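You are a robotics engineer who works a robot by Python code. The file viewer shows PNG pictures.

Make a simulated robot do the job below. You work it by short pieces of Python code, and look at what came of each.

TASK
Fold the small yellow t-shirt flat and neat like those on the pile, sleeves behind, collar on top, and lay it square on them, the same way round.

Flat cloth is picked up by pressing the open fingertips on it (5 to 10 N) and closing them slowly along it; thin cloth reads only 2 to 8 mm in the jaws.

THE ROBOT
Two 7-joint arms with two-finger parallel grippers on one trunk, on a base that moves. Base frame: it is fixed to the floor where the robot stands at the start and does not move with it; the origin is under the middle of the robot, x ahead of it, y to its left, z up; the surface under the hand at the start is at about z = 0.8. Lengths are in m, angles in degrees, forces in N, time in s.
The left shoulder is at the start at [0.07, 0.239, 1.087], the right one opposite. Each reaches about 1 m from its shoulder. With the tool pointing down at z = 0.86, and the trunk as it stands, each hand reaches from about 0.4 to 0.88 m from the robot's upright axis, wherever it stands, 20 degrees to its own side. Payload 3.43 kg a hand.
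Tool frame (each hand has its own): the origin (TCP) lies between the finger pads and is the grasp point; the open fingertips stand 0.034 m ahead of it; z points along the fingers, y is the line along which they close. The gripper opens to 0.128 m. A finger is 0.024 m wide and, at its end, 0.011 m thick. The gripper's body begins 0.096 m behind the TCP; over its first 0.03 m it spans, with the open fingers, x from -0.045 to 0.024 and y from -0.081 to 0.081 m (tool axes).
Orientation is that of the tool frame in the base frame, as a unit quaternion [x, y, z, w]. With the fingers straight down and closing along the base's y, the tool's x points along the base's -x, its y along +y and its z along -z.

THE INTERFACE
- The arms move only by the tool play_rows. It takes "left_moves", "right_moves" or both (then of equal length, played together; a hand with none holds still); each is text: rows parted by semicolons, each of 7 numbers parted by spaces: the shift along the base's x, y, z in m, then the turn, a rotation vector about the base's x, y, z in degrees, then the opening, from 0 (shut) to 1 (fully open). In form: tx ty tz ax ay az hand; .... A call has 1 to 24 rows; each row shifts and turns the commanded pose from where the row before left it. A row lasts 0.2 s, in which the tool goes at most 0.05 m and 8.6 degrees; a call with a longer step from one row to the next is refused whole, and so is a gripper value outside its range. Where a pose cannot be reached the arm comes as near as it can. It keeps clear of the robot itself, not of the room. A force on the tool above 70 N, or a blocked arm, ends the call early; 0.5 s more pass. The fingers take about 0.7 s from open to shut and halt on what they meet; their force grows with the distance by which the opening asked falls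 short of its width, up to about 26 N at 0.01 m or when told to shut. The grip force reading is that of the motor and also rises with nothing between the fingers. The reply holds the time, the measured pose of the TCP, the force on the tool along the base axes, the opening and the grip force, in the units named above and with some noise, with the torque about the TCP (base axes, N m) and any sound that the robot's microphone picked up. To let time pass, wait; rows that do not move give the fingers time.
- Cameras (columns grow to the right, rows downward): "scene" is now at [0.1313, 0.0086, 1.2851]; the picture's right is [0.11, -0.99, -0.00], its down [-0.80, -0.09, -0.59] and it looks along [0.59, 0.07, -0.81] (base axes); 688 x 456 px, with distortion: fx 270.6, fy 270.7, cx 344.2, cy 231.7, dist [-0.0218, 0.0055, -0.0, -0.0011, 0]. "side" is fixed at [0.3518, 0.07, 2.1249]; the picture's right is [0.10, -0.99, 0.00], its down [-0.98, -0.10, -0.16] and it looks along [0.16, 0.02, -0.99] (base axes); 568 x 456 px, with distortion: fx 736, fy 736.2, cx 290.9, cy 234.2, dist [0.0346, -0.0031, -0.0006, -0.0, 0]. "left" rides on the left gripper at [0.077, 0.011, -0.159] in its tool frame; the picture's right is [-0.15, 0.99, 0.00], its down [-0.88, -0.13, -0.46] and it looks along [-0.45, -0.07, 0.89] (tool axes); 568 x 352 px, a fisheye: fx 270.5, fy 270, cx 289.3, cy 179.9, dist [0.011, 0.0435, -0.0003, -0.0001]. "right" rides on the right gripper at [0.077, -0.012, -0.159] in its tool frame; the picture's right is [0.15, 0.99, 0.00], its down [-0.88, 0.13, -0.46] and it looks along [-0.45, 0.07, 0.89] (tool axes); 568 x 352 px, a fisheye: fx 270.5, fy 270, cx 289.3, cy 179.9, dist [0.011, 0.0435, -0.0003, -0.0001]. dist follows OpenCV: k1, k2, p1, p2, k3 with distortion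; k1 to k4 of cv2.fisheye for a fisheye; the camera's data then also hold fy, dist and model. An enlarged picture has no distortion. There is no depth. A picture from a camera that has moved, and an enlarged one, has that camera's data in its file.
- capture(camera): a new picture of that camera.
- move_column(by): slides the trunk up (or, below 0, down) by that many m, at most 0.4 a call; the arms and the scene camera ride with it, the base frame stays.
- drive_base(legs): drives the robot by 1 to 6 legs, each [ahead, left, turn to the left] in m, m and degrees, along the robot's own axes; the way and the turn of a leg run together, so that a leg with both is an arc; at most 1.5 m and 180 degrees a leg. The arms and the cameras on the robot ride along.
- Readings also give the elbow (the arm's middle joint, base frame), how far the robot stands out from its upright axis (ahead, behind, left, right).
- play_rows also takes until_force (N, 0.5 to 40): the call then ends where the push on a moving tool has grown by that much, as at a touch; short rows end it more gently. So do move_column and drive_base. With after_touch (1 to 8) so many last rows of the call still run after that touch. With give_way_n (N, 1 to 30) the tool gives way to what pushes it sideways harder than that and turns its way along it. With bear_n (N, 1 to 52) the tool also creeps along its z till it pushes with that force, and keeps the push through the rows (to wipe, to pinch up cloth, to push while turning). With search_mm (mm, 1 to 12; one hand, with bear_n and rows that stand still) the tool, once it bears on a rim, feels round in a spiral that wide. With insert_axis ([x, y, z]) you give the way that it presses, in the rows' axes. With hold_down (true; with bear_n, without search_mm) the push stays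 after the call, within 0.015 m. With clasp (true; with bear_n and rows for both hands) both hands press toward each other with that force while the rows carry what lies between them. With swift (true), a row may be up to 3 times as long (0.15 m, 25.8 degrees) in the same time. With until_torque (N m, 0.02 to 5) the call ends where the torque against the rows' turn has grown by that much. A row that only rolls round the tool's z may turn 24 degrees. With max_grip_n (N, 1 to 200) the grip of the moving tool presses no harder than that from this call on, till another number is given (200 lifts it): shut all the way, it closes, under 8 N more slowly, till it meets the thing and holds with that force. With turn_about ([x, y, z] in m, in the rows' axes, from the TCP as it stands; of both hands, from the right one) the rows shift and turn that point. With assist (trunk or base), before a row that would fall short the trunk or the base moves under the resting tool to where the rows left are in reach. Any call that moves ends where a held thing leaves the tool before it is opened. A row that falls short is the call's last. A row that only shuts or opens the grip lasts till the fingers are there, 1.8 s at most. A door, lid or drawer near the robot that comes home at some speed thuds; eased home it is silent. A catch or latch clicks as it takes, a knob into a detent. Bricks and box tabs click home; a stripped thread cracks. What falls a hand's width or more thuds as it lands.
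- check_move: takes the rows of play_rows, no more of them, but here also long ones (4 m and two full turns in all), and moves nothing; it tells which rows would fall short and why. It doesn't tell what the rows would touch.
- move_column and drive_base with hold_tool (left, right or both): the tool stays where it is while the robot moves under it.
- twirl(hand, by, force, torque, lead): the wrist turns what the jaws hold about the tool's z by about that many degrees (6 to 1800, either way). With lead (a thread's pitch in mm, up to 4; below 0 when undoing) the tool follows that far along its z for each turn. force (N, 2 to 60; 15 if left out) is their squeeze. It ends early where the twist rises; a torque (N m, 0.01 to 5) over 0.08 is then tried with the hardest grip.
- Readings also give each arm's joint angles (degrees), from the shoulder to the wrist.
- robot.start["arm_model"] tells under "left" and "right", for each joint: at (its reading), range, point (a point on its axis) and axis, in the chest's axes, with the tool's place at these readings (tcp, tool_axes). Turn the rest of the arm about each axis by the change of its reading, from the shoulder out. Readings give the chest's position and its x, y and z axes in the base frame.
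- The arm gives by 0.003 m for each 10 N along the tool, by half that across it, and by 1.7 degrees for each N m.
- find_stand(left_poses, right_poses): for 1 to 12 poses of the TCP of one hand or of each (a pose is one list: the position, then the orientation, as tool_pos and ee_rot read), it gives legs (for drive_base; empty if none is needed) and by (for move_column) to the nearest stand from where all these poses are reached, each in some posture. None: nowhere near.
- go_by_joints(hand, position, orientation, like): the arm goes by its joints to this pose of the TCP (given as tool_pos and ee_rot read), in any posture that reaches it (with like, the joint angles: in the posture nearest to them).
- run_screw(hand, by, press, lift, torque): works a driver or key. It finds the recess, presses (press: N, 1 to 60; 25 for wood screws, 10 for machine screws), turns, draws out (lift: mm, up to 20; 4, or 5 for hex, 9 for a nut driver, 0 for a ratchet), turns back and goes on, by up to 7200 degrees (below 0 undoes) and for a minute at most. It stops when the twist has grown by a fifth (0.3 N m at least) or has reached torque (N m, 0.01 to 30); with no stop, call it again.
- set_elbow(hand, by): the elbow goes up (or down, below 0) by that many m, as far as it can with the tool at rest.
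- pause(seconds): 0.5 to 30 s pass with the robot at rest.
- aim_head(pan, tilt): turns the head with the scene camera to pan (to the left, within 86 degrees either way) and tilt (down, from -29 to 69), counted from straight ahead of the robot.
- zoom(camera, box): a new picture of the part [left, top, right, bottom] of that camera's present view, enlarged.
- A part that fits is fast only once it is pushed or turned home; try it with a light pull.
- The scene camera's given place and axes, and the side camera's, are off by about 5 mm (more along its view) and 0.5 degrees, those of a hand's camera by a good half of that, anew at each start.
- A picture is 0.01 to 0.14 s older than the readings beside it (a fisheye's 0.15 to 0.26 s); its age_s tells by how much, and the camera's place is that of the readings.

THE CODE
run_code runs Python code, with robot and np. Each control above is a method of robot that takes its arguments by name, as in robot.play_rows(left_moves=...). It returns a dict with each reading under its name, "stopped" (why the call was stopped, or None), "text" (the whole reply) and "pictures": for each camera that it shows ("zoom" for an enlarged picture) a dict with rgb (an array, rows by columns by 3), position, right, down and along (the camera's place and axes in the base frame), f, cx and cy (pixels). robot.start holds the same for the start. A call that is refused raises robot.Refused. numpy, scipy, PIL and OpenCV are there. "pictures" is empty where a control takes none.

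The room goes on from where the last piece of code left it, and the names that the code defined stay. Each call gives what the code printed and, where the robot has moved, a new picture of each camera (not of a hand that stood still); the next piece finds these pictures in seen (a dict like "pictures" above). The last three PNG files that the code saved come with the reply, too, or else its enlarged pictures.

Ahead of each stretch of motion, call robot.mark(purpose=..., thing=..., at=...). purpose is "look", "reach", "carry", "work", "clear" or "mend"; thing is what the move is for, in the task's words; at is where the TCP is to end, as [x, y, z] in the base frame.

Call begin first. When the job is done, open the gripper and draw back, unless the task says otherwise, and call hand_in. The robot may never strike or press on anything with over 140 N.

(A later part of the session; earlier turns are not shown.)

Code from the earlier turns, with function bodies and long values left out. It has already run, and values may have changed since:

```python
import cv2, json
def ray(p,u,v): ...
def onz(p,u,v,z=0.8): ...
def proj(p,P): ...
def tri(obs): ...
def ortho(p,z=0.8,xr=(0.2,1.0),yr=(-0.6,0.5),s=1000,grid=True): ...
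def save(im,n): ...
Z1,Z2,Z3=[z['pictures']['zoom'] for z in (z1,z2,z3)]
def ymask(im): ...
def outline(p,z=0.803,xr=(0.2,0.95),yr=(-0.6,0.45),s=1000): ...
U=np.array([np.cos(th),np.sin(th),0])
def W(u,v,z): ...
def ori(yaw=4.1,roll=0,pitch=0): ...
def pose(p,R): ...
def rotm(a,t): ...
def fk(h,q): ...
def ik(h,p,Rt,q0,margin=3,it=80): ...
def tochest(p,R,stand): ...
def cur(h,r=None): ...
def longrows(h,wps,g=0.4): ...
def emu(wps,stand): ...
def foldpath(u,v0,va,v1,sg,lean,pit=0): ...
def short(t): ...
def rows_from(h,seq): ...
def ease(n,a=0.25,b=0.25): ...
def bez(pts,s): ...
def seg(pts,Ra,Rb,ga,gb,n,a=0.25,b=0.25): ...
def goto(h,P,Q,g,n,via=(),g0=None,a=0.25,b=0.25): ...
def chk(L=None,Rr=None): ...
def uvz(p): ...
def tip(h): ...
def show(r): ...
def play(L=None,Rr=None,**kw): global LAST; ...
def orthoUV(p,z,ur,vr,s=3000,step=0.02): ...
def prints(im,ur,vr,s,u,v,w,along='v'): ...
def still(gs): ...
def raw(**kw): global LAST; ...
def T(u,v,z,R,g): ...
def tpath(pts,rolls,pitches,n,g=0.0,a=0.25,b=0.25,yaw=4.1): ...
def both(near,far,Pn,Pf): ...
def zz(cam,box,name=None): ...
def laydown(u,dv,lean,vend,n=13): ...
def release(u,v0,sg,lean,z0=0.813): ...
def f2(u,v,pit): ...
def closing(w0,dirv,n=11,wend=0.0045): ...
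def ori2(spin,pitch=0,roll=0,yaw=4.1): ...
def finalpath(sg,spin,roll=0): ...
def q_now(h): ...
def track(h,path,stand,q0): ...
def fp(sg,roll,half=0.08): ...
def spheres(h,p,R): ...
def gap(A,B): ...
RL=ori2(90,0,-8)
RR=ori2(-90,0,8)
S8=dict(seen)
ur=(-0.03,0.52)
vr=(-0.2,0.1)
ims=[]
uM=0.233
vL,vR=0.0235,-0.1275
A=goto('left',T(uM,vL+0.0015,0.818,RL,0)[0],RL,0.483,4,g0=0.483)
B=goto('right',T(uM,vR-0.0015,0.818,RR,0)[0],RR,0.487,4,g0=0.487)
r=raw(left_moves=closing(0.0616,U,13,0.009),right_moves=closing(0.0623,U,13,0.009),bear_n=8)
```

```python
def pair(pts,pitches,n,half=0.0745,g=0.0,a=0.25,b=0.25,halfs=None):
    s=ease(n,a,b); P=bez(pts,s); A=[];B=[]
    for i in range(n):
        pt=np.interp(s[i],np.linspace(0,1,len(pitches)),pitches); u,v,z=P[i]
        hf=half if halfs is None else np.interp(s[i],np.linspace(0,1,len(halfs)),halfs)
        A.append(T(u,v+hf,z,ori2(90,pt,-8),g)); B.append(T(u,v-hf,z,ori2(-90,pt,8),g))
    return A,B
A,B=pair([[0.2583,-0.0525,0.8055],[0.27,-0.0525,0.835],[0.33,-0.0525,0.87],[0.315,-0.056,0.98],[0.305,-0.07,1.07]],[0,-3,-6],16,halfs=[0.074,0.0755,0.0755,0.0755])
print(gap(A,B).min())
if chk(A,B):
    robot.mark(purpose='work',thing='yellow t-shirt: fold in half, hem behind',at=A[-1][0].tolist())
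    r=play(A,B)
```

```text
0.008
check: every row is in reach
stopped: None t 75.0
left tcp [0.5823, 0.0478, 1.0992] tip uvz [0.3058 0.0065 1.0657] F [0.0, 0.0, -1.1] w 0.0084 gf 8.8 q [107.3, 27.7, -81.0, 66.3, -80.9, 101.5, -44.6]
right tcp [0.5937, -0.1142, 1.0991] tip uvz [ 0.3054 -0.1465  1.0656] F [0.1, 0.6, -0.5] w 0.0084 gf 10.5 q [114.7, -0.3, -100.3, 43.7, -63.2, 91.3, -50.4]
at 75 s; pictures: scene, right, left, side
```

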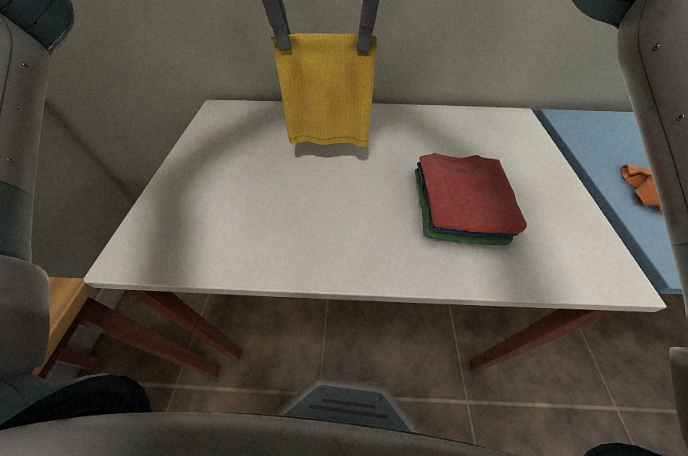

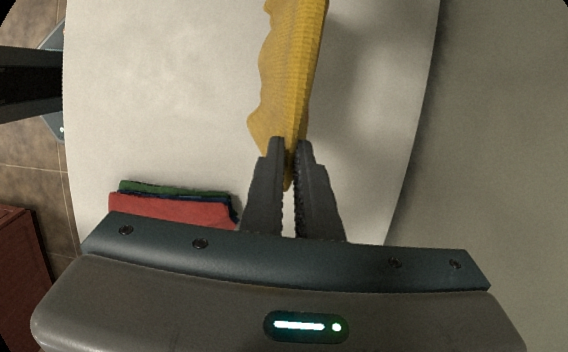

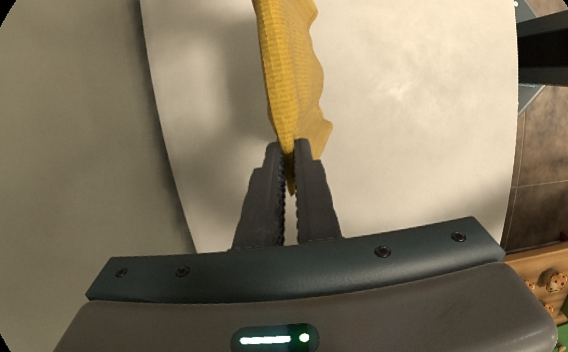

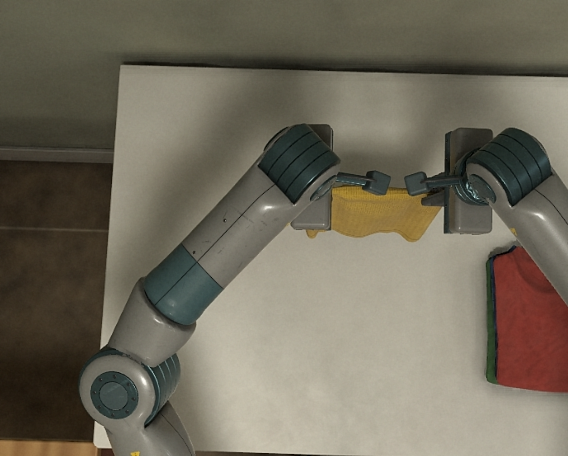

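```python
S9=dict(seen)
za=zz('scene',[255,20,395,170],'za.png'); zp=zz('scene',[400,140,540,255],'zp.png')
print('hem L',uvz(tri([(S9['scene'],291,143),(S9['side'],311,238),(S9['left'],333,125)])[0]))
print('hem R',uvz(tri([(S9['scene'],367,147),(S9['side'],413,241),(S9['right'],247,122)])[0]))
ur=(-0.02,0.3); vr=(-0.53,-0.26)
save(np.hstack([orthoUV(zp,0.852,ur,vr,1900),orthoUV(Z1,0.852,ur,vr,1900),orthoUV(S9['side'],0.852,ur,vr,1900)]),'o.png')
```

```text
hem L [0.2682 0.0207 0.8674]
hem R [ 0.2701 -0.1589  0.8588]
at 75 s; pictures: za.png, zp.png, o.png
```

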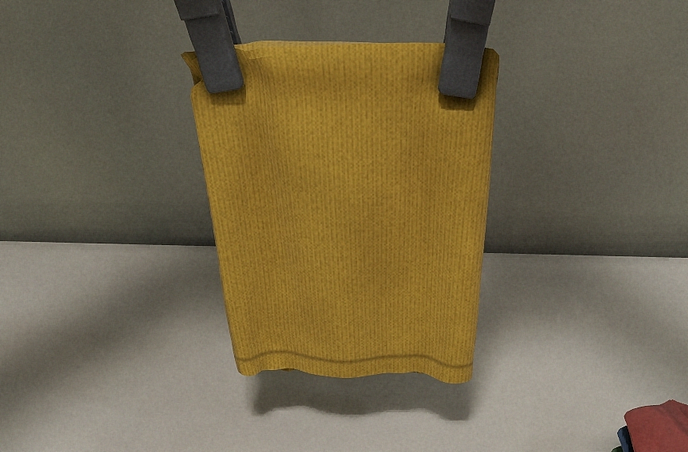

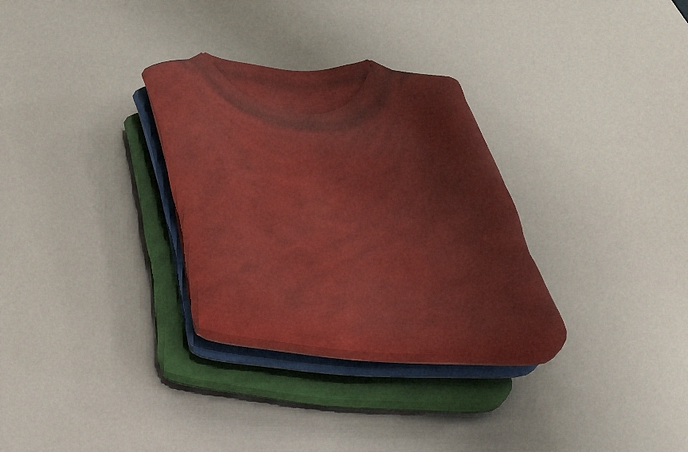

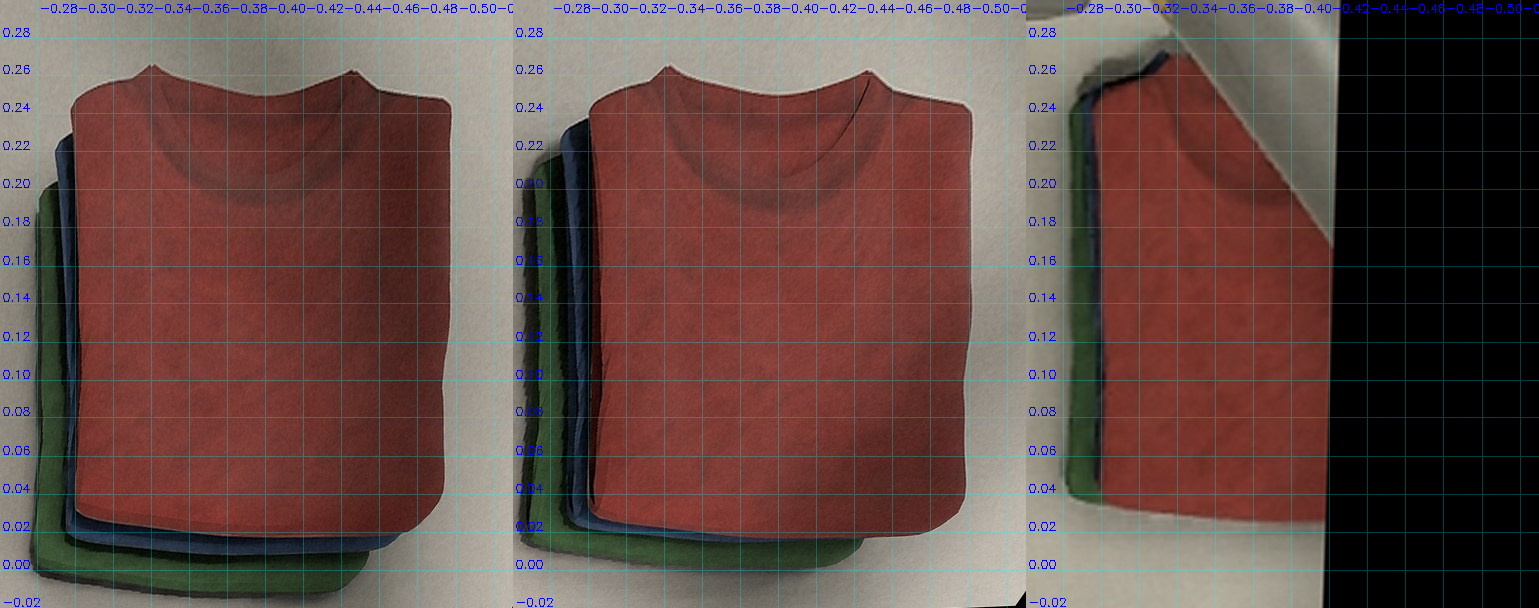

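```python
vP=-0.397; hf=0.0758
def pr(u,v,z,pt,g=0.0,hf=hf): return T(u,v+hf,z,ori2(90,pt,-8),g),T(u,v-hf,z,ori2(-90,pt,8),g)
A,B=pair([[0.3056,-0.07,1.0657],[0.305,-0.13,1.10],[0.303,-0.36,1.10],[0.303,vP,1.095],[0.302,vP,1.072]],[-6,-11,-13],14,half=hf,a=0.25,b=0.35)
lay=[(0.298,1.063,-13),(0.288,1.056,-13),(0.272,1.051,-13.5),(0.252,1.047,-14),(0.230,1.042,-14.5),(0.210,1.034,-15),(0.195,1.025,-15.5),(0.187,1.019,-16)]
for u,z,pt in lay:
    a,b=pr(u,vP,z,pt); A.append(a);B.append(b)
print(gap(A,B).min(),max(np.linalg.norm(np.diff([a[0] for a in A],axis=0),axis=1)))
def rest(lean):
    L=[(0.178,1.012),(0.162,0.997),(0.144,0.978),(0.126,0.959),(0.108,0.939),(0.091,0.921),(0.075,0.904),(0.062,0.890),(0.052,0.880),(0.046,0.875),(0.043,0.872)]
    o=[pr(u,vP,z,-16-(lean-16)*(0.187-u)/0.144) for u,z in L]
    return [x[0] for x in o],[x[1] for x in o]
def rel(lean,u0=0.043,z0=0.872):
    o=[pr(u0-0.003,vP,z0+0.001,-lean,0.17),pr(u0-0.007,vP,z0+0.003,-lean,0.29),pr(u0-0.012,vP,z0+0.008,-lean+1,0.29),pr(u0-0.021,vP,z0+0.02,-lean+5,0.29),pr(u0-0.028,vP,z0+0.042,-lean+9,0.29)]
    return [x[0] for x in o],[x[1] for x in o]
for lean in (32,28,25):
    a,b=rest(lean); c,d=rel(lean)
    print(lean); chk(A[3::3]+a[::2]+c,B[3::3]+b[::2]+d)
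ok=chk(A,B)
```

```text
0.011 0.03191657502455825
32
check: every row is in reach
28
check: every row is in reach
25
check: every row is in reach
check: every row is in reach
at 75 s; pictures: scene, side
```

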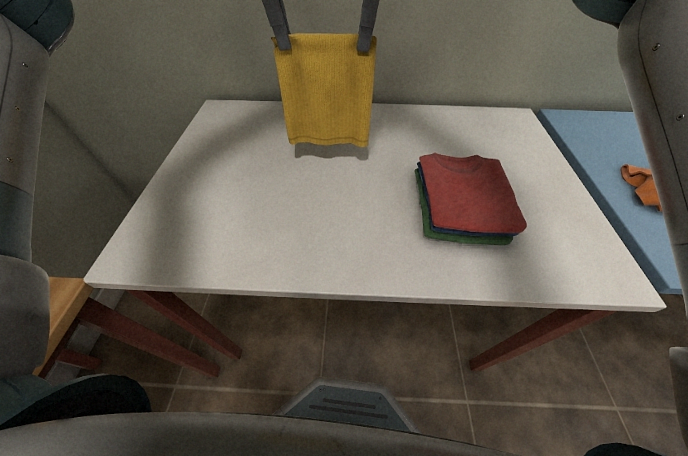

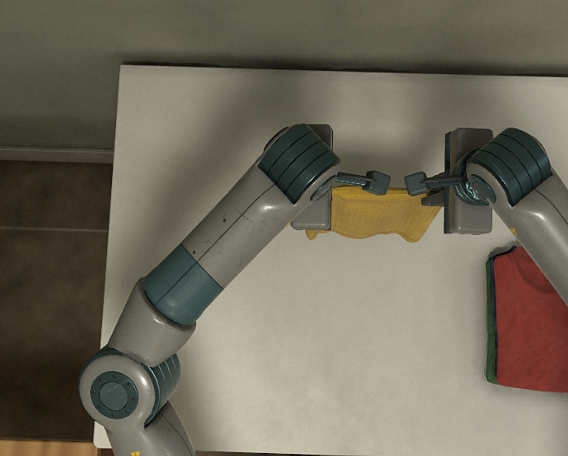

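```python
robot.mark(purpose='carry',thing='folded yellow t-shirt onto the pile',at=pr(0.043,vP,0.872,-30)[0][0].tolist())
r=play(A[:14],B[:14])
za=zz('scene',[395,20,565,200],'za.png')
```

```text
stopped: None t 79.5
left tcp [0.5982, -0.2789, 1.1055] tip uvz [ 0.3026 -0.3205  1.0727] F [-0.5, 0.9, -0.5] w 0.0084 gf 8.9 q [110.3, -10.6, -84.0, 37.1, -85.4, 92.5, -37.2]
right tcp [0.6098, -0.4395, 1.1055] tip uvz [ 0.3026 -0.4722  1.0727] F [0.5, -0.1, -1.2] w 0.0084 gf 9.6 q [117.8, 34.0, -103.3, 63.2, -69.1, 87.3, -66.1]
at 80 s; pictures: scene, right, left, side, za.png
```

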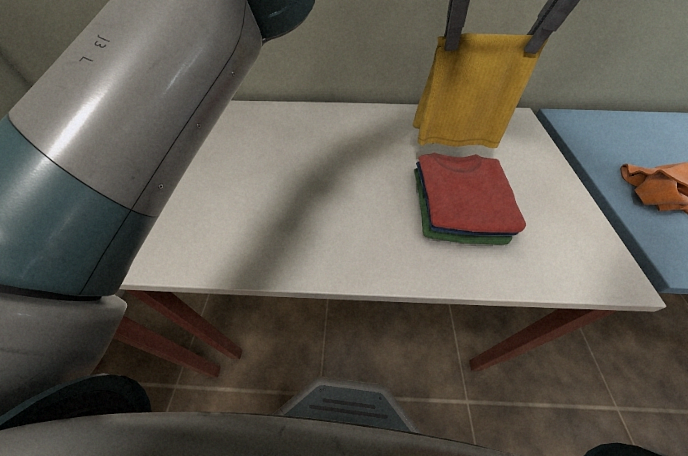

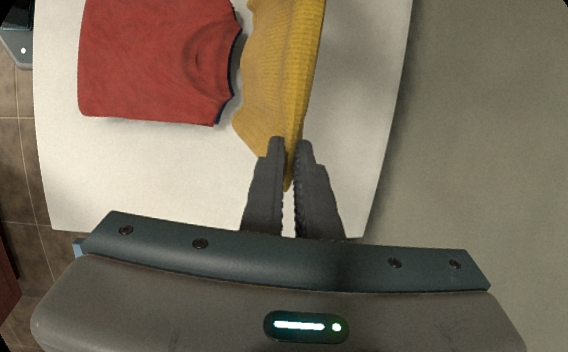

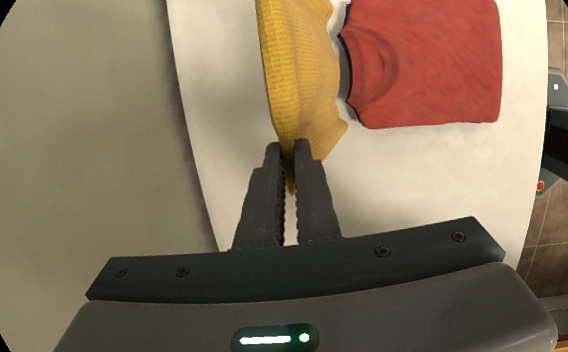

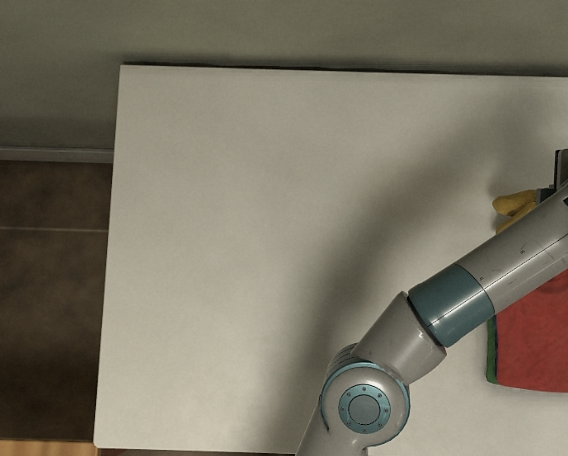

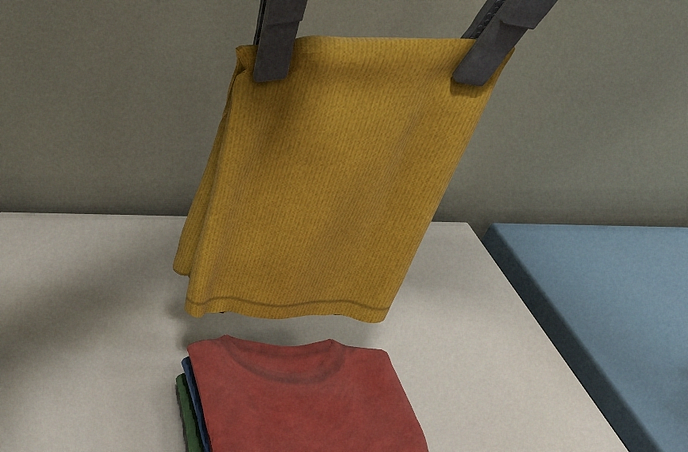

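```python
S10=dict(seen)
r=play(A[14:],B[14:])
za=zz('scene',[395,40,575,220],'za.png')
```

```text
stopped: None t 82.9
left tcp [0.4815, -0.2889, 1.0513] tip uvz [ 0.1869 -0.3222  1.0189] F [-0.7, 0.9, -0.7] w 0.0084 gf 8.8 q [108.1, 1.1, -85.2, 79.8, -88.0, 88.2, -7.2]
right tcp [0.4928, -0.4492, 1.051] tip uvz [ 0.1869 -0.473   1.0187] F [1.0, 0.0, -0.5] w 0.0084 gf 10.1 q [121.6, 51.4, -106.1, 99.1, -74.0, 78.2, -49.1]
at 83 s; pictures: scene, right, left, side, za.png
```

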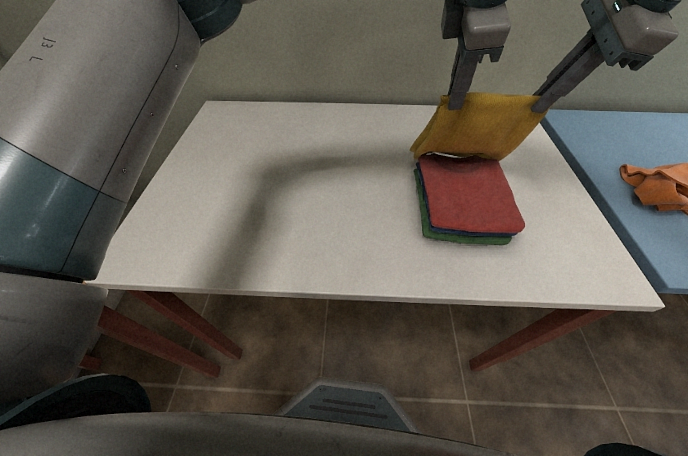

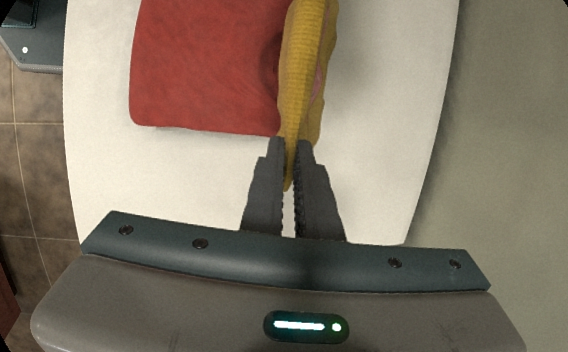

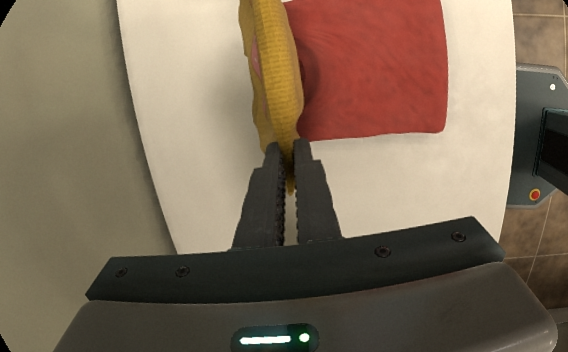

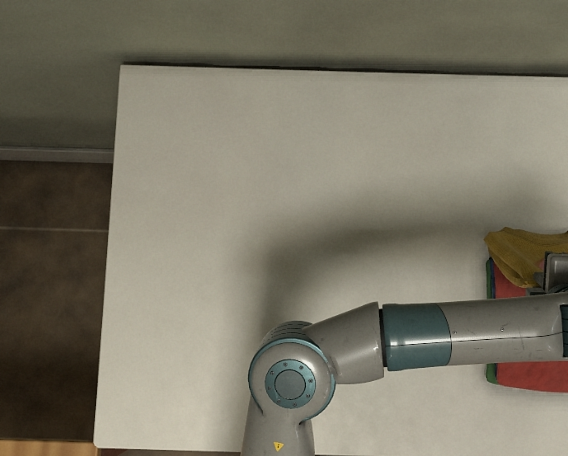

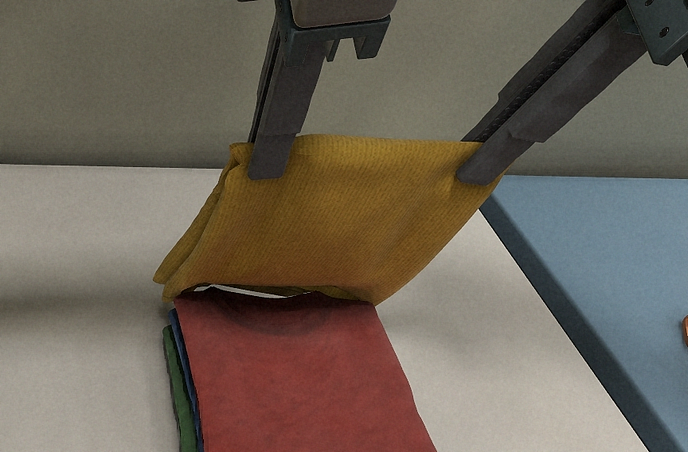

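```python
za=zz('scene',[402,115,512,185],'za.png'); zb=zz('side',[470,210,568,300],'zb.png'); zc=zz('left',[210,0,340,160],'zc.png')
```

```text
at 83 s; pictures: za.png, zb.png, zc.png
```

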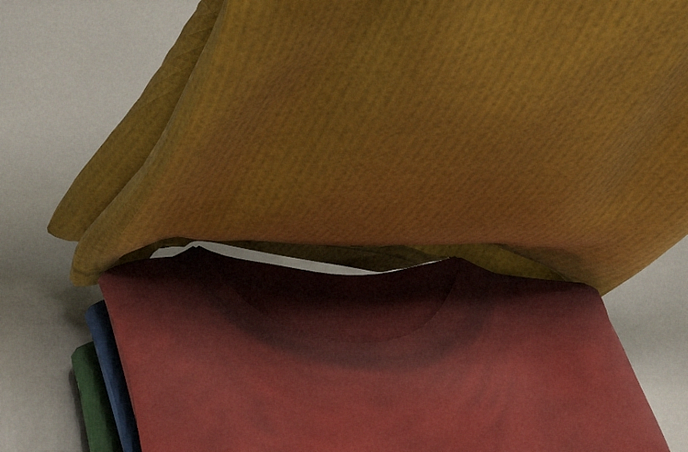

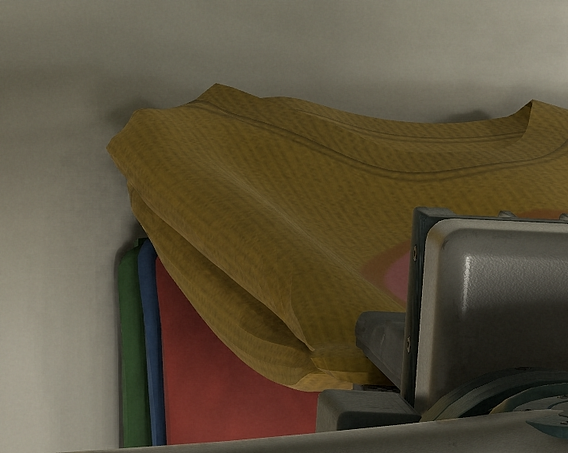

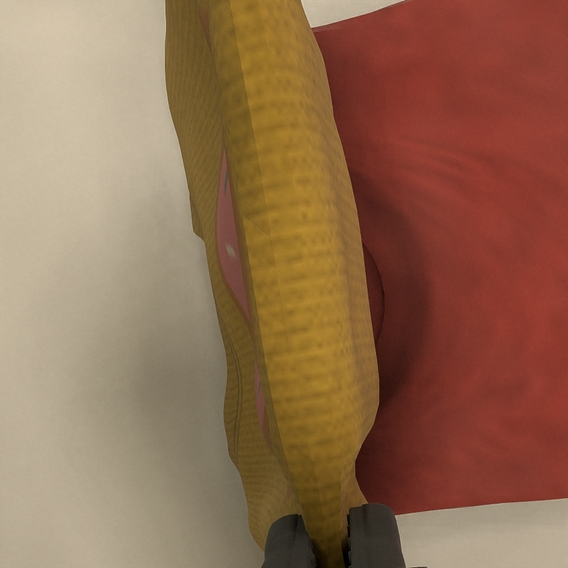

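```python
for nm,px in (('collar L',(217,84)),('collar R',(531,101)),('shoulder L',(108,150)),('hem L',(130,200)),('red edge',(163,400))):
    print(nm,uvz(onz(zb,*px,0.848)))
print('red tips',uvz(onz(Z2,408,63,0.851)),uvz(onz(Z2,556,68,0.851)))
print('shoulder L',uvz(tri([(zb,108,150),(za,48,230)])[0]))
print('right hem',uvz(onz(za,603,296,0.85)),'left hem',uvz(onz(za,72,280,0.85)),'red corners',uvz(onz(za,98,275,0.853)),uvz(onz(za,598,290,0.853)))
```

```text
collar L [ 0.3054 -0.3193  0.848 ]
collar R [ 0.303  -0.4287  0.848 ]
shoulder L [ 0.2809 -0.2811  0.848 ]
hem L [ 0.2635 -0.2886  0.848 ]
red edge [ 0.1944 -0.2993  0.848 ]
red tips [ 0.2706 -0.3393  0.851 ] [ 0.2705 -0.4474  0.851 ]
shoulder L [ 0.2811 -0.2818  0.8466]
right hem [ 0.2423 -0.5003  0.85  ] left hem [ 0.2441 -0.2874  0.85  ] red corners [ 0.2439 -0.2973  0.853 ] [ 0.2422 -0.4969  0.853 ]
at 83 s; pictures: none, as the robot has not moved
```

```python
def pr2(u,v,z,pt,g=0.0,dy=0.0,hf=hf):
    du=-np.radians(dy)*hf
    return T(u+du,v+hf,z,ori2(90,pt,-8,4.1+dy),g),T(u-du,v-hf,z,ori2(-90,pt,8,4.1+dy),g)
Lr=[(0.179,1.012),(0.164,0.997),(0.147,0.978),(0.130,0.959),(0.112,0.939),(0.095,0.921),(0.080,0.905),(0.067,0.892),(0.057,0.882),(0.050,0.876),(0.046,0.873),(0.044,0.872)]
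o=[]
for u,z in Lr:
    k=(0.187-u)/0.143; k2=min(1,k*1.8)
    o.append(pr2(u,vP-0.003*k2,z,-16-16*k,0,-1.5*k2))
A=[x[0] for x in o];B=[x[1] for x in o]
print(gap(A,B).min())
if chk(A,B):
    r=play(A,B)
    za=zz('scene',[400,130,600,270],'za.png')
```

```text
0.011
check: every row is in reach
stopped: None t 85.8
left tcp [0.3324, -0.3006, 0.9015] tip uvz [ 0.0461 -0.3235  0.873 ] F [0.5, 0.1, 2.1] w 0.0087 gf 10.4 q [102.8, -3.6, -97.9, 117.4, -114.1, 88.0, 33.9]
right tcp [0.34, -0.4618, 0.9016] tip uvz [ 0.0422 -0.4757  0.873 ] F [2.4, -0.7, 0.7] w 0.0084 gf 10.0 q [113.2, 74.5, -112.9, 143.3, -114.4, 65.3, -20.2]
at 86 s; pictures: scene, right, left, side, za.png
```

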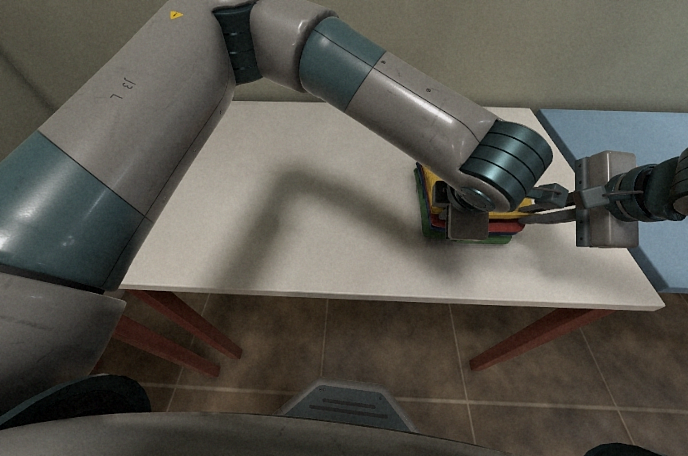

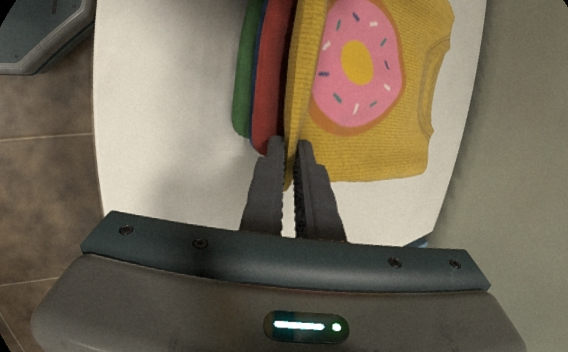

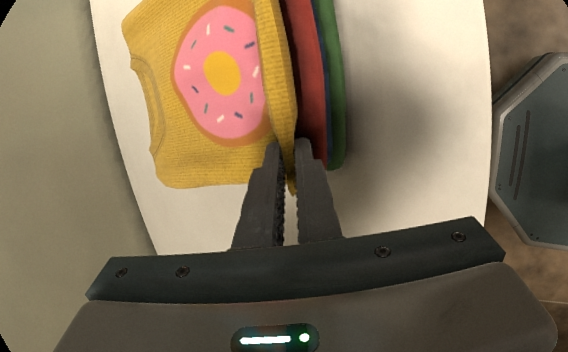

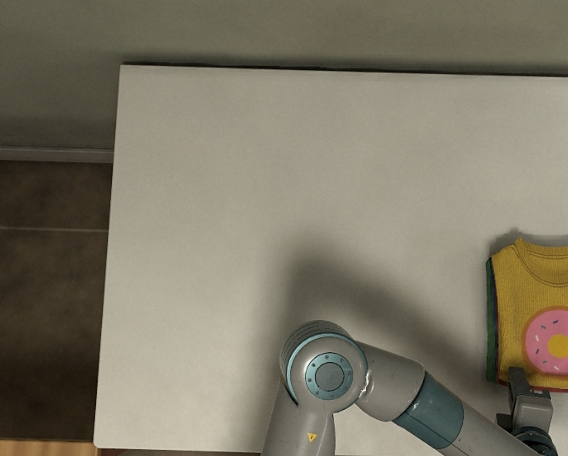

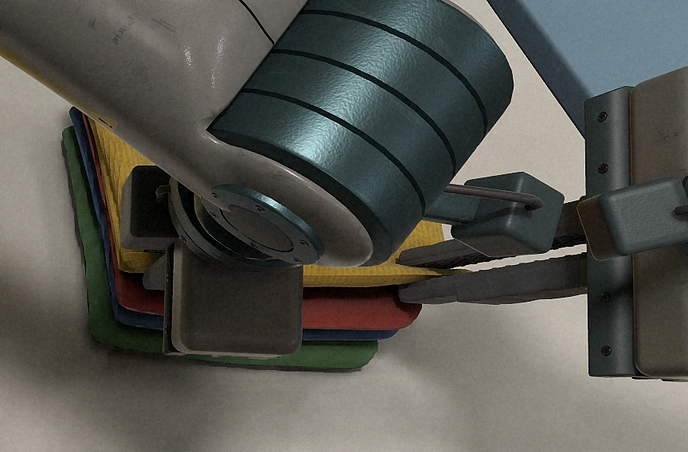

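```python
S11=dict(seen)
zb=zz('side',[470,220,568,410])
ur=(-0.02,0.32); vr=(-0.53,-0.26)
redo=np.array([(0.03,-0.300),(0.245,-0.298),(0.265,-0.341),(0.25,-0.398),(0.263,-0.446),(0.246,-0.497),(0.035,-0.494),(0.02,-0.47),(0.019,-0.40)])
def withred(im,s):
    pts=np.stack([(vr[1]-redo[:,1])*s,(ur[1]-redo[:,0])*s],1).astype(np.int32); cv2.polylines(im,[pts],True,(255,0,0),1); return im
save(np.hstack([withred(orthoUV(p,0.872,ur,vr,1900),1900) for p in (zb,S11['left'],S11['right'])]),'o.png')
save(zb['rgb'],'zb.png')
```

```text
at 86 s; pictures: o.png, zb.png
```

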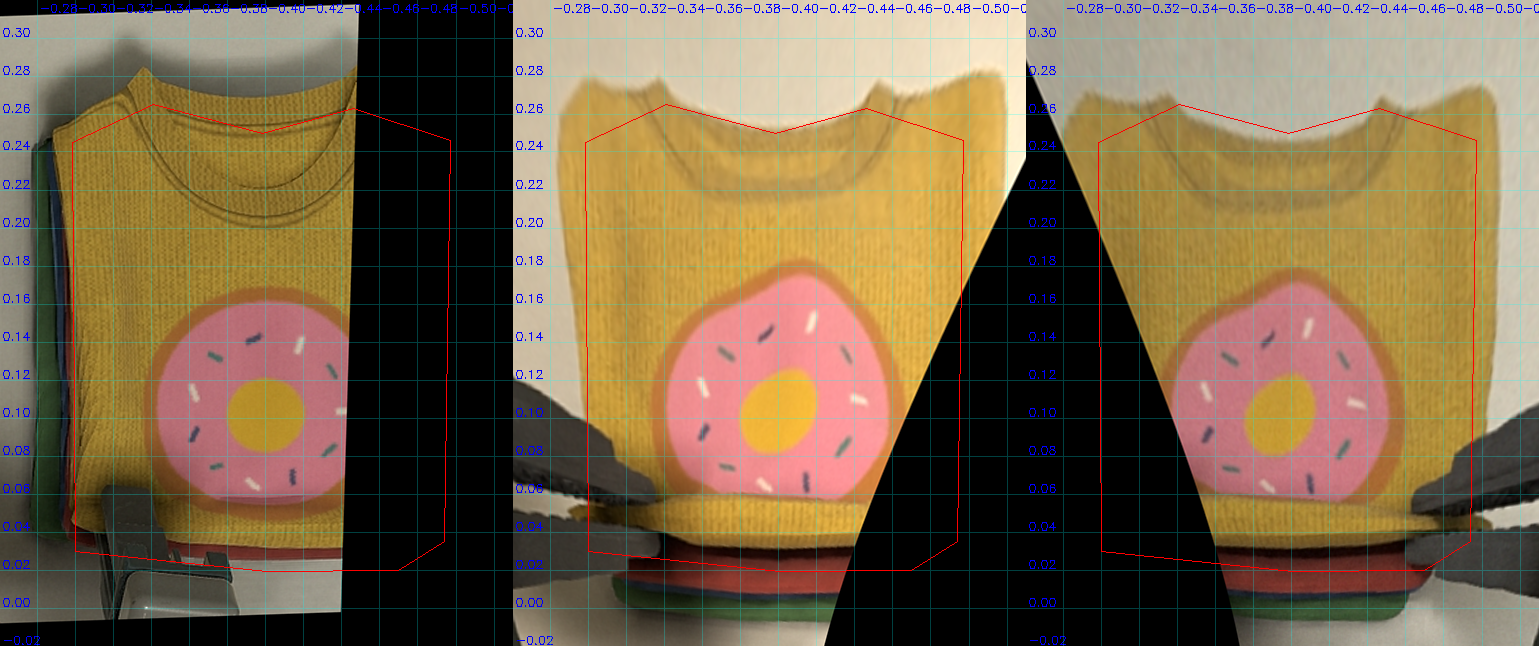

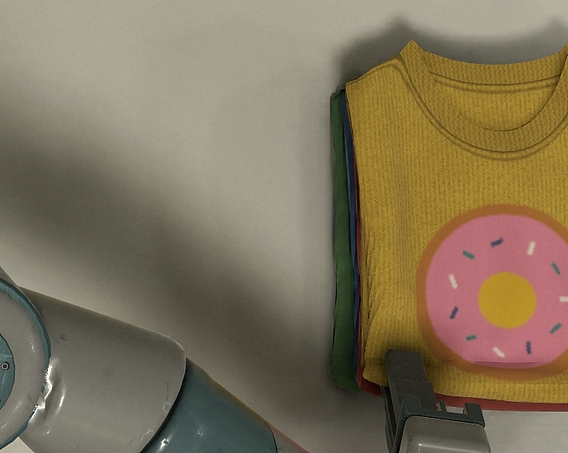

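```python
v2=vP-0.003
o=[pr2(0.041,v2,0.873,-30,0,-1.2),pr2(0.038,v2,0.873,-28.5,0,-1.0)]
o2=[pr2(0.035,v2,0.874,-28,0.17,-1),pr2(0.031,v2,0.876,-27,0.29,-1),pr2(0.026,v2,0.881,-25.5,0.29,-1),pr2(0.017,v2,0.893,-22,0.29,-1),pr2(0.009,v2,0.915,-18,0.29,-1,hf+0.004),pr2(0.006,v2,0.94,-14,0.29,-1,hf+0.012)]
A=[x[0] for x in o+o2];B=[x[1] for x in o+o2]
print(gap(A,B).min())
if chk(A,B):
    r=play(A[:2],B[:2])
    robot.mark(purpose='clear',thing='folded yellow t-shirt on the pile',at=A[-1][0].tolist())
    r=play(A[2:],B[2:])
```

```text
0.011
check: every row is in reach
stopped: None t 87.0
left tcp [0.3274, -0.3014, 0.9034] tip uvz [ 0.0392 -0.3238  0.8739] F [2.0, 0.8, 4.2] w 0.0072 gf 24.3 q [102.2, -3.0, -96.4, 116.3, -110.8, 87.3, 32.7]
right tcp [0.3357, -0.4631, 0.9023] tip uvz [ 0.036  -0.4763  0.8727] F [2.6, 0.2, 1.0] w 0.0087 gf 10.9 q [115.4, 74.0, -114.3, 141.8, -109.0, 65.4, -23.2]
stopped: None t 89.6
left tcp [0.3027, -0.2917, 0.9713] tip uvz [ 0.007  -0.3125  0.9386] F [-1.1, 0.5, 0.3] w 0.0372 gf 0.0 q [104.6, 1.5, -85.4, 112.0, -90.6, 86.9, 23.9]
right tcp [0.3135, -0.4764, 0.9719] tip uvz [ 0.005  -0.4878  0.9392] F [1.0, -0.2, -0.4] w 0.0376 gf 0.0 q [124.0, 71.3, -108.0, 132.9, -80.1, 79.1, -33.1]
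at 90 s; pictures: scene, right, left, side
```

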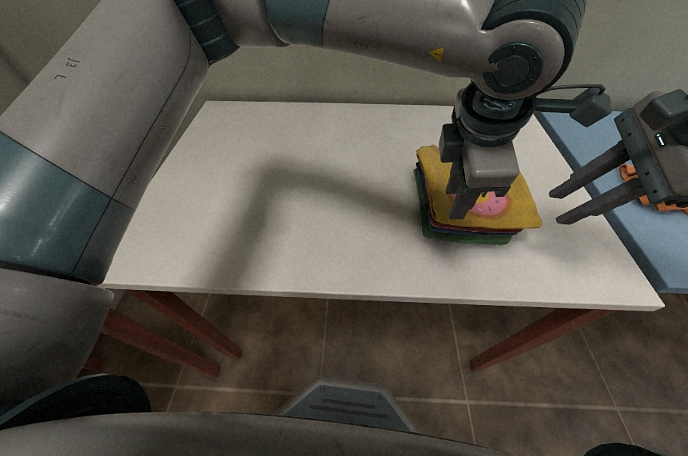

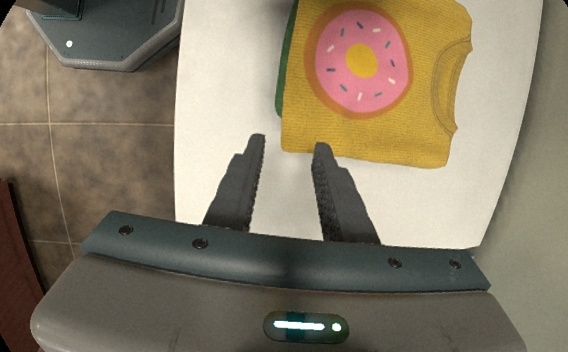

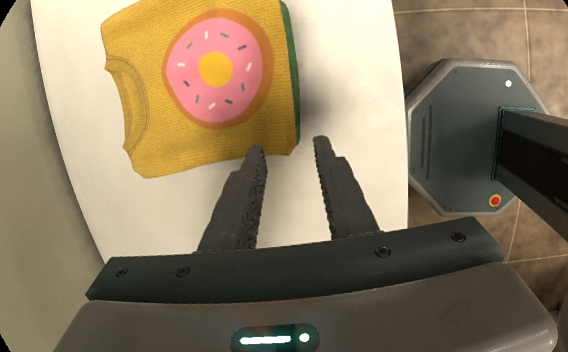

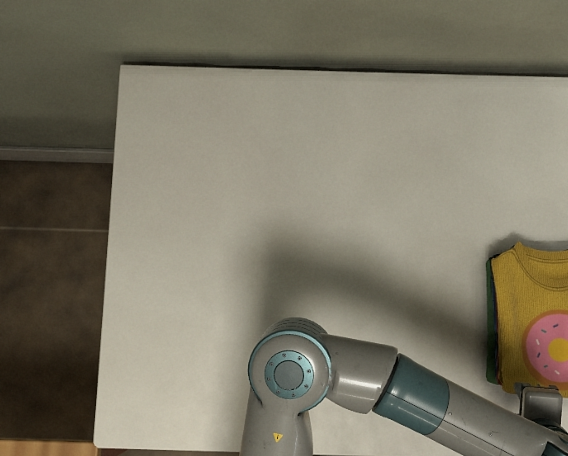

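```python
S12=dict(seen)
zl=zz('left',[90,0,310,190]); zr=zz('right',[270,0,490,180]); zb=zz('side',[470,220,568,410])
ur=(-0.02,0.32); vr=(-0.53,-0.26)
save(np.hstack([withred(orthoUV(p,0.875,ur,vr,1900),1900) for p in (zb,zl,zr)]),'o.png')
# plane-sweep height map
ur2=(0.0,0.29); vr2=(-0.52,-0.28); zs_=np.arange(0.85,0.91,0.001); sc=[]
def hp(im):
    g=cv2.cvtColor(im,cv2.COLOR_RGB2GRAY).astype(np.float32); return cv2.GaussianBlur(g,(0,0),0.8)-cv2.GaussianBlur(g,(0,0),4)
for z in zs_:
    a=hp(orthoUV(zl,z,ur2,vr2,1000,0)); b=hp(orthoUV(zr,z,ur2,vr2,1000,0))
    G=lambda x:cv2.GaussianBlur(x,(0,0),8)
    sc.append(G(a*b)/np.sqrt(G(a*a)*G(b*b)+1e-6))
sc=np.array(sc); H=zs_[sc.argmax(0)]; C=sc.max(0)
for i in range(20,290,20): print(f'{0.29-i/1000:.2f}',' '.join((f'{H[i,j]*1000:4.0f}' if C[i,j]>0.45 else '   .') for j in range(20,230,15)))
save(np.hstack([zl['rgb'][:460],zr['rgb'][:460]]),'z.png')
```

```text
0.27    .    .    .    .    .    .    .    .    .  868    .    .    .    .
0.25    .    .    .  886  893    .    .    .    .    .    .    .    .    .
0.23  878    .    .  890  899  906    .    .    .    .  880    .    .    .
0.21  884    .  889  890  905  910    .    .  858  875  878    .    .  894
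0.19  889    .    .  892  893    .  857  859    .    .    .    .    .  890
0.17  891    .    .    .    .  865  866  870    .    .    .    .    .  890
0.15  889  894    .  883  874  873  877  892  895  892    .    .    .  891
0.13  887  894  883  880  880  882  881  892  895  895  890  890  897  893
0.11  886  890  883  882  884  885  882  892  893  893  889  889  894  892
0.09  886  890  885  884  885  884  882  891  892  891  889  889    .  885
0.07    .    .  885  885  885  884  883  883  886  888  890  893    .    .
0.05    .    .  885  885  887  884  883  883  883  886  889  891    .    .
0.03    .    .  850  850  889  888  885  884  886  887  854    .    .    .
0.01    .    .  865  865  852  850  851  863  882  858  858    .    .    .
at 90 s; pictures: o.png, z.png
```

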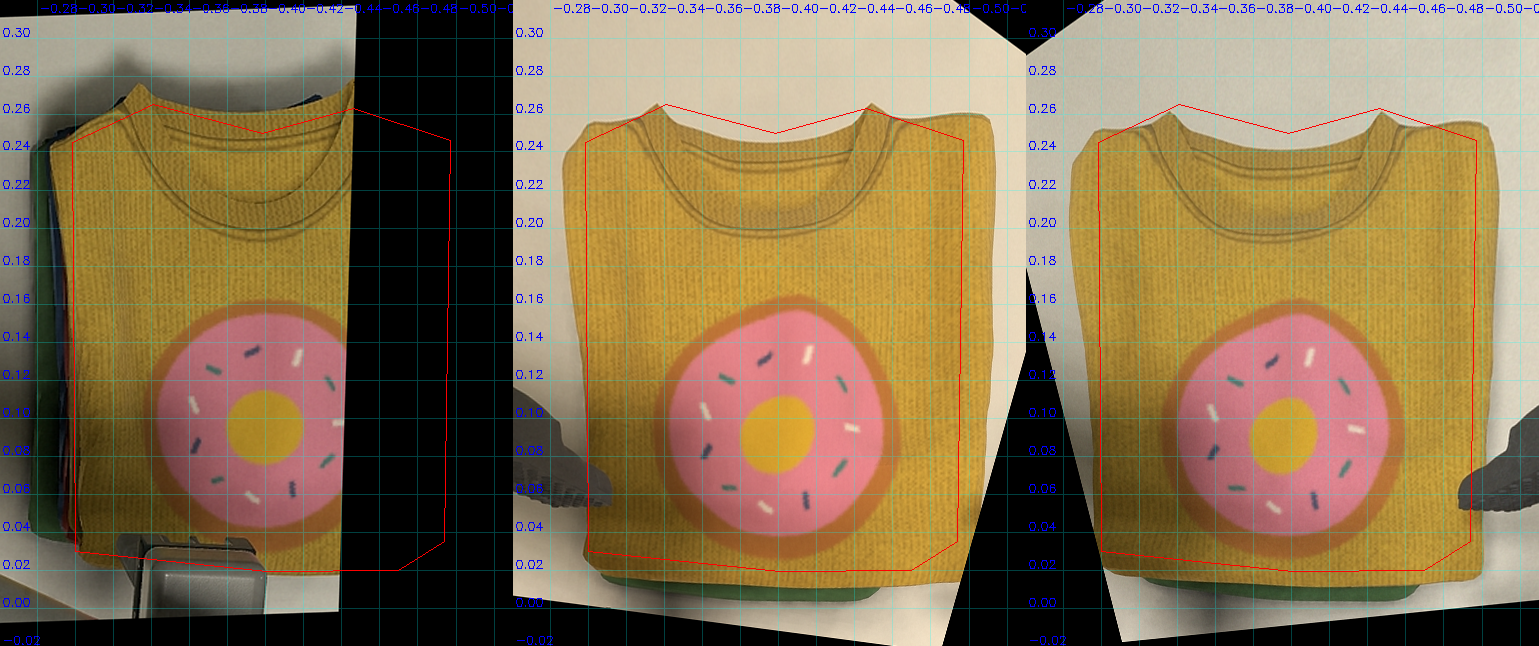

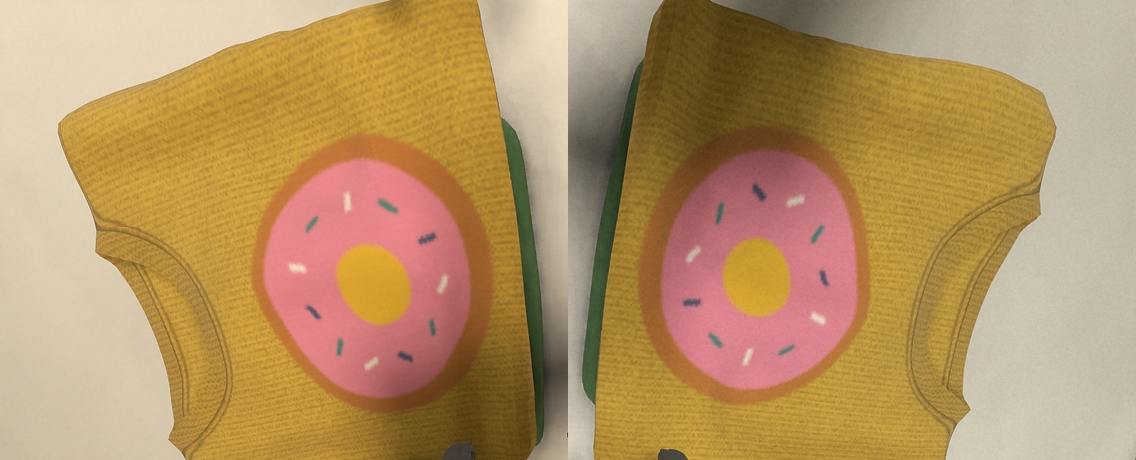

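```python
zs2=zz('scene',[400,135,560,255],'za.png'); save(zb['rgb'],'zb.png')
def centroid_yellow(p,guess,z=0.885):
    im=orthoUV(p,z,(guess[0]-0.035,guess[0]+0.035),(guess[1]-0.035,guess[1]+0.035),2000,0)
    hsv=cv2.cvtColor(im,cv2.COLOR_RGB2HSV); m=((hsv[...,0]>12)&(hsv[...,0]<35)&(hsv[...,1]>110)).astype(np.uint8)
    n,lab,st,ce=cv2.connectedComponentsWithStats(m); k=lab[70,70]
    P=W(guess[0]+0.035-(ce[k][1]+.5)/2000,guess[1]+0.035-(ce[k][0]+.5)/2000,z); return (p,*proj(p,P)[0])
ob=[centroid_yellow(p,(0.09,-0.398)) for p in (zl,zr,zb)]
print('donut L+R',uvz(tri(ob[:2])[0]),'all',uvz(tri(ob)[0]))
# same hand-camera stereo on the strip lying on the table (S8) for the bias
ob8=[centroid_yellow(S8[k],(0.313,-0.05),0.812) for k in ('left','right','side')]
print('strip donut L+R',uvz(tri(ob8[:2])[0]),'all',uvz(tri(ob8)[0]))
```

```text
donut L+R [ 0.0843 -0.3976  0.8864] all [ 0.0928 -0.3982  0.8734]
strip donut L+R [ 0.3048 -0.0503  0.829 ] all [ 0.3116 -0.0496  0.8145]
at 90 s; pictures: za.png, zb.png
```

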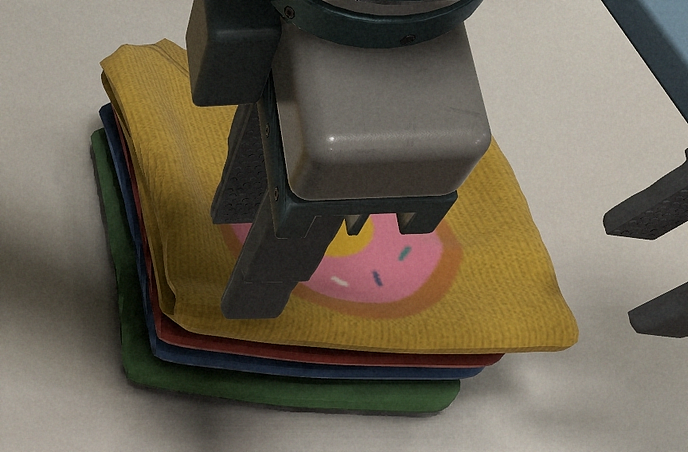

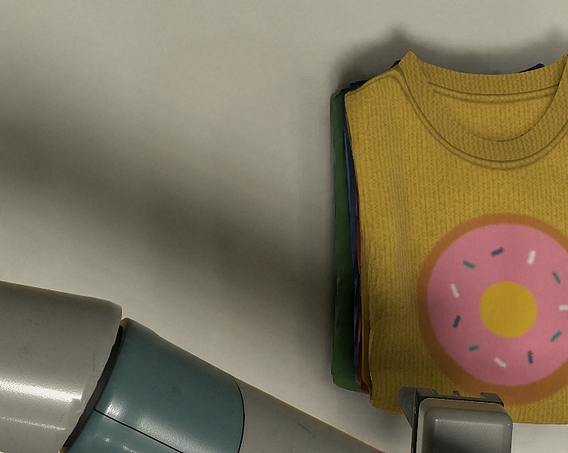

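```python
pl=np.array([0.33,-0.02,1.06]); pr_=np.array([0.37,-0.62,1.07])
A=goto('left',pl,ori2(70,0,0),1.0,10,via=[[0.305,-0.24,1.04]]); B=goto('right',pr_,ori2(-70,0,0),1.0,10,via=[[0.33,-0.51,1.04]])
print(gap(A,B).min())
if chk(A,B):
    robot.mark(purpose='clear',thing='pile of folded t-shirts',at=pl.tolist())
    r=play(A,B)
    zq=zz('scene',[400,140,540,255],'za.png'); zb=zz('side',[470,220,568,410],'zb.png')
    save(np.hstack([zp['rgb'],zq['rgb']]),'cmp.png')
```

```text
0.046
check: every row is in reach
stopped: None t 92.6
left tcp [0.33, -0.0203, 1.0602] tip uvz [ 0.046  -0.0386  1.0262] F [0.2, 1.0, -0.5] w 0.1281 gf 0.1 q [109.5, 34.3, -79.5, 115.5, -66.3, 101.8, -20.8]
right tcp [0.3696, -0.6196, 1.0696] tip uvz [ 0.0425 -0.6394  1.0356] F [-0.1, 0.4, -0.3] w 0.1281 gf 0.0 q [130.2, 66.1, -108.7, 99.8, -71.6, 105.3, -80.8]
at 93 s; pictures: scene, right, left, side, za.png, zb.png, cmp.png
```

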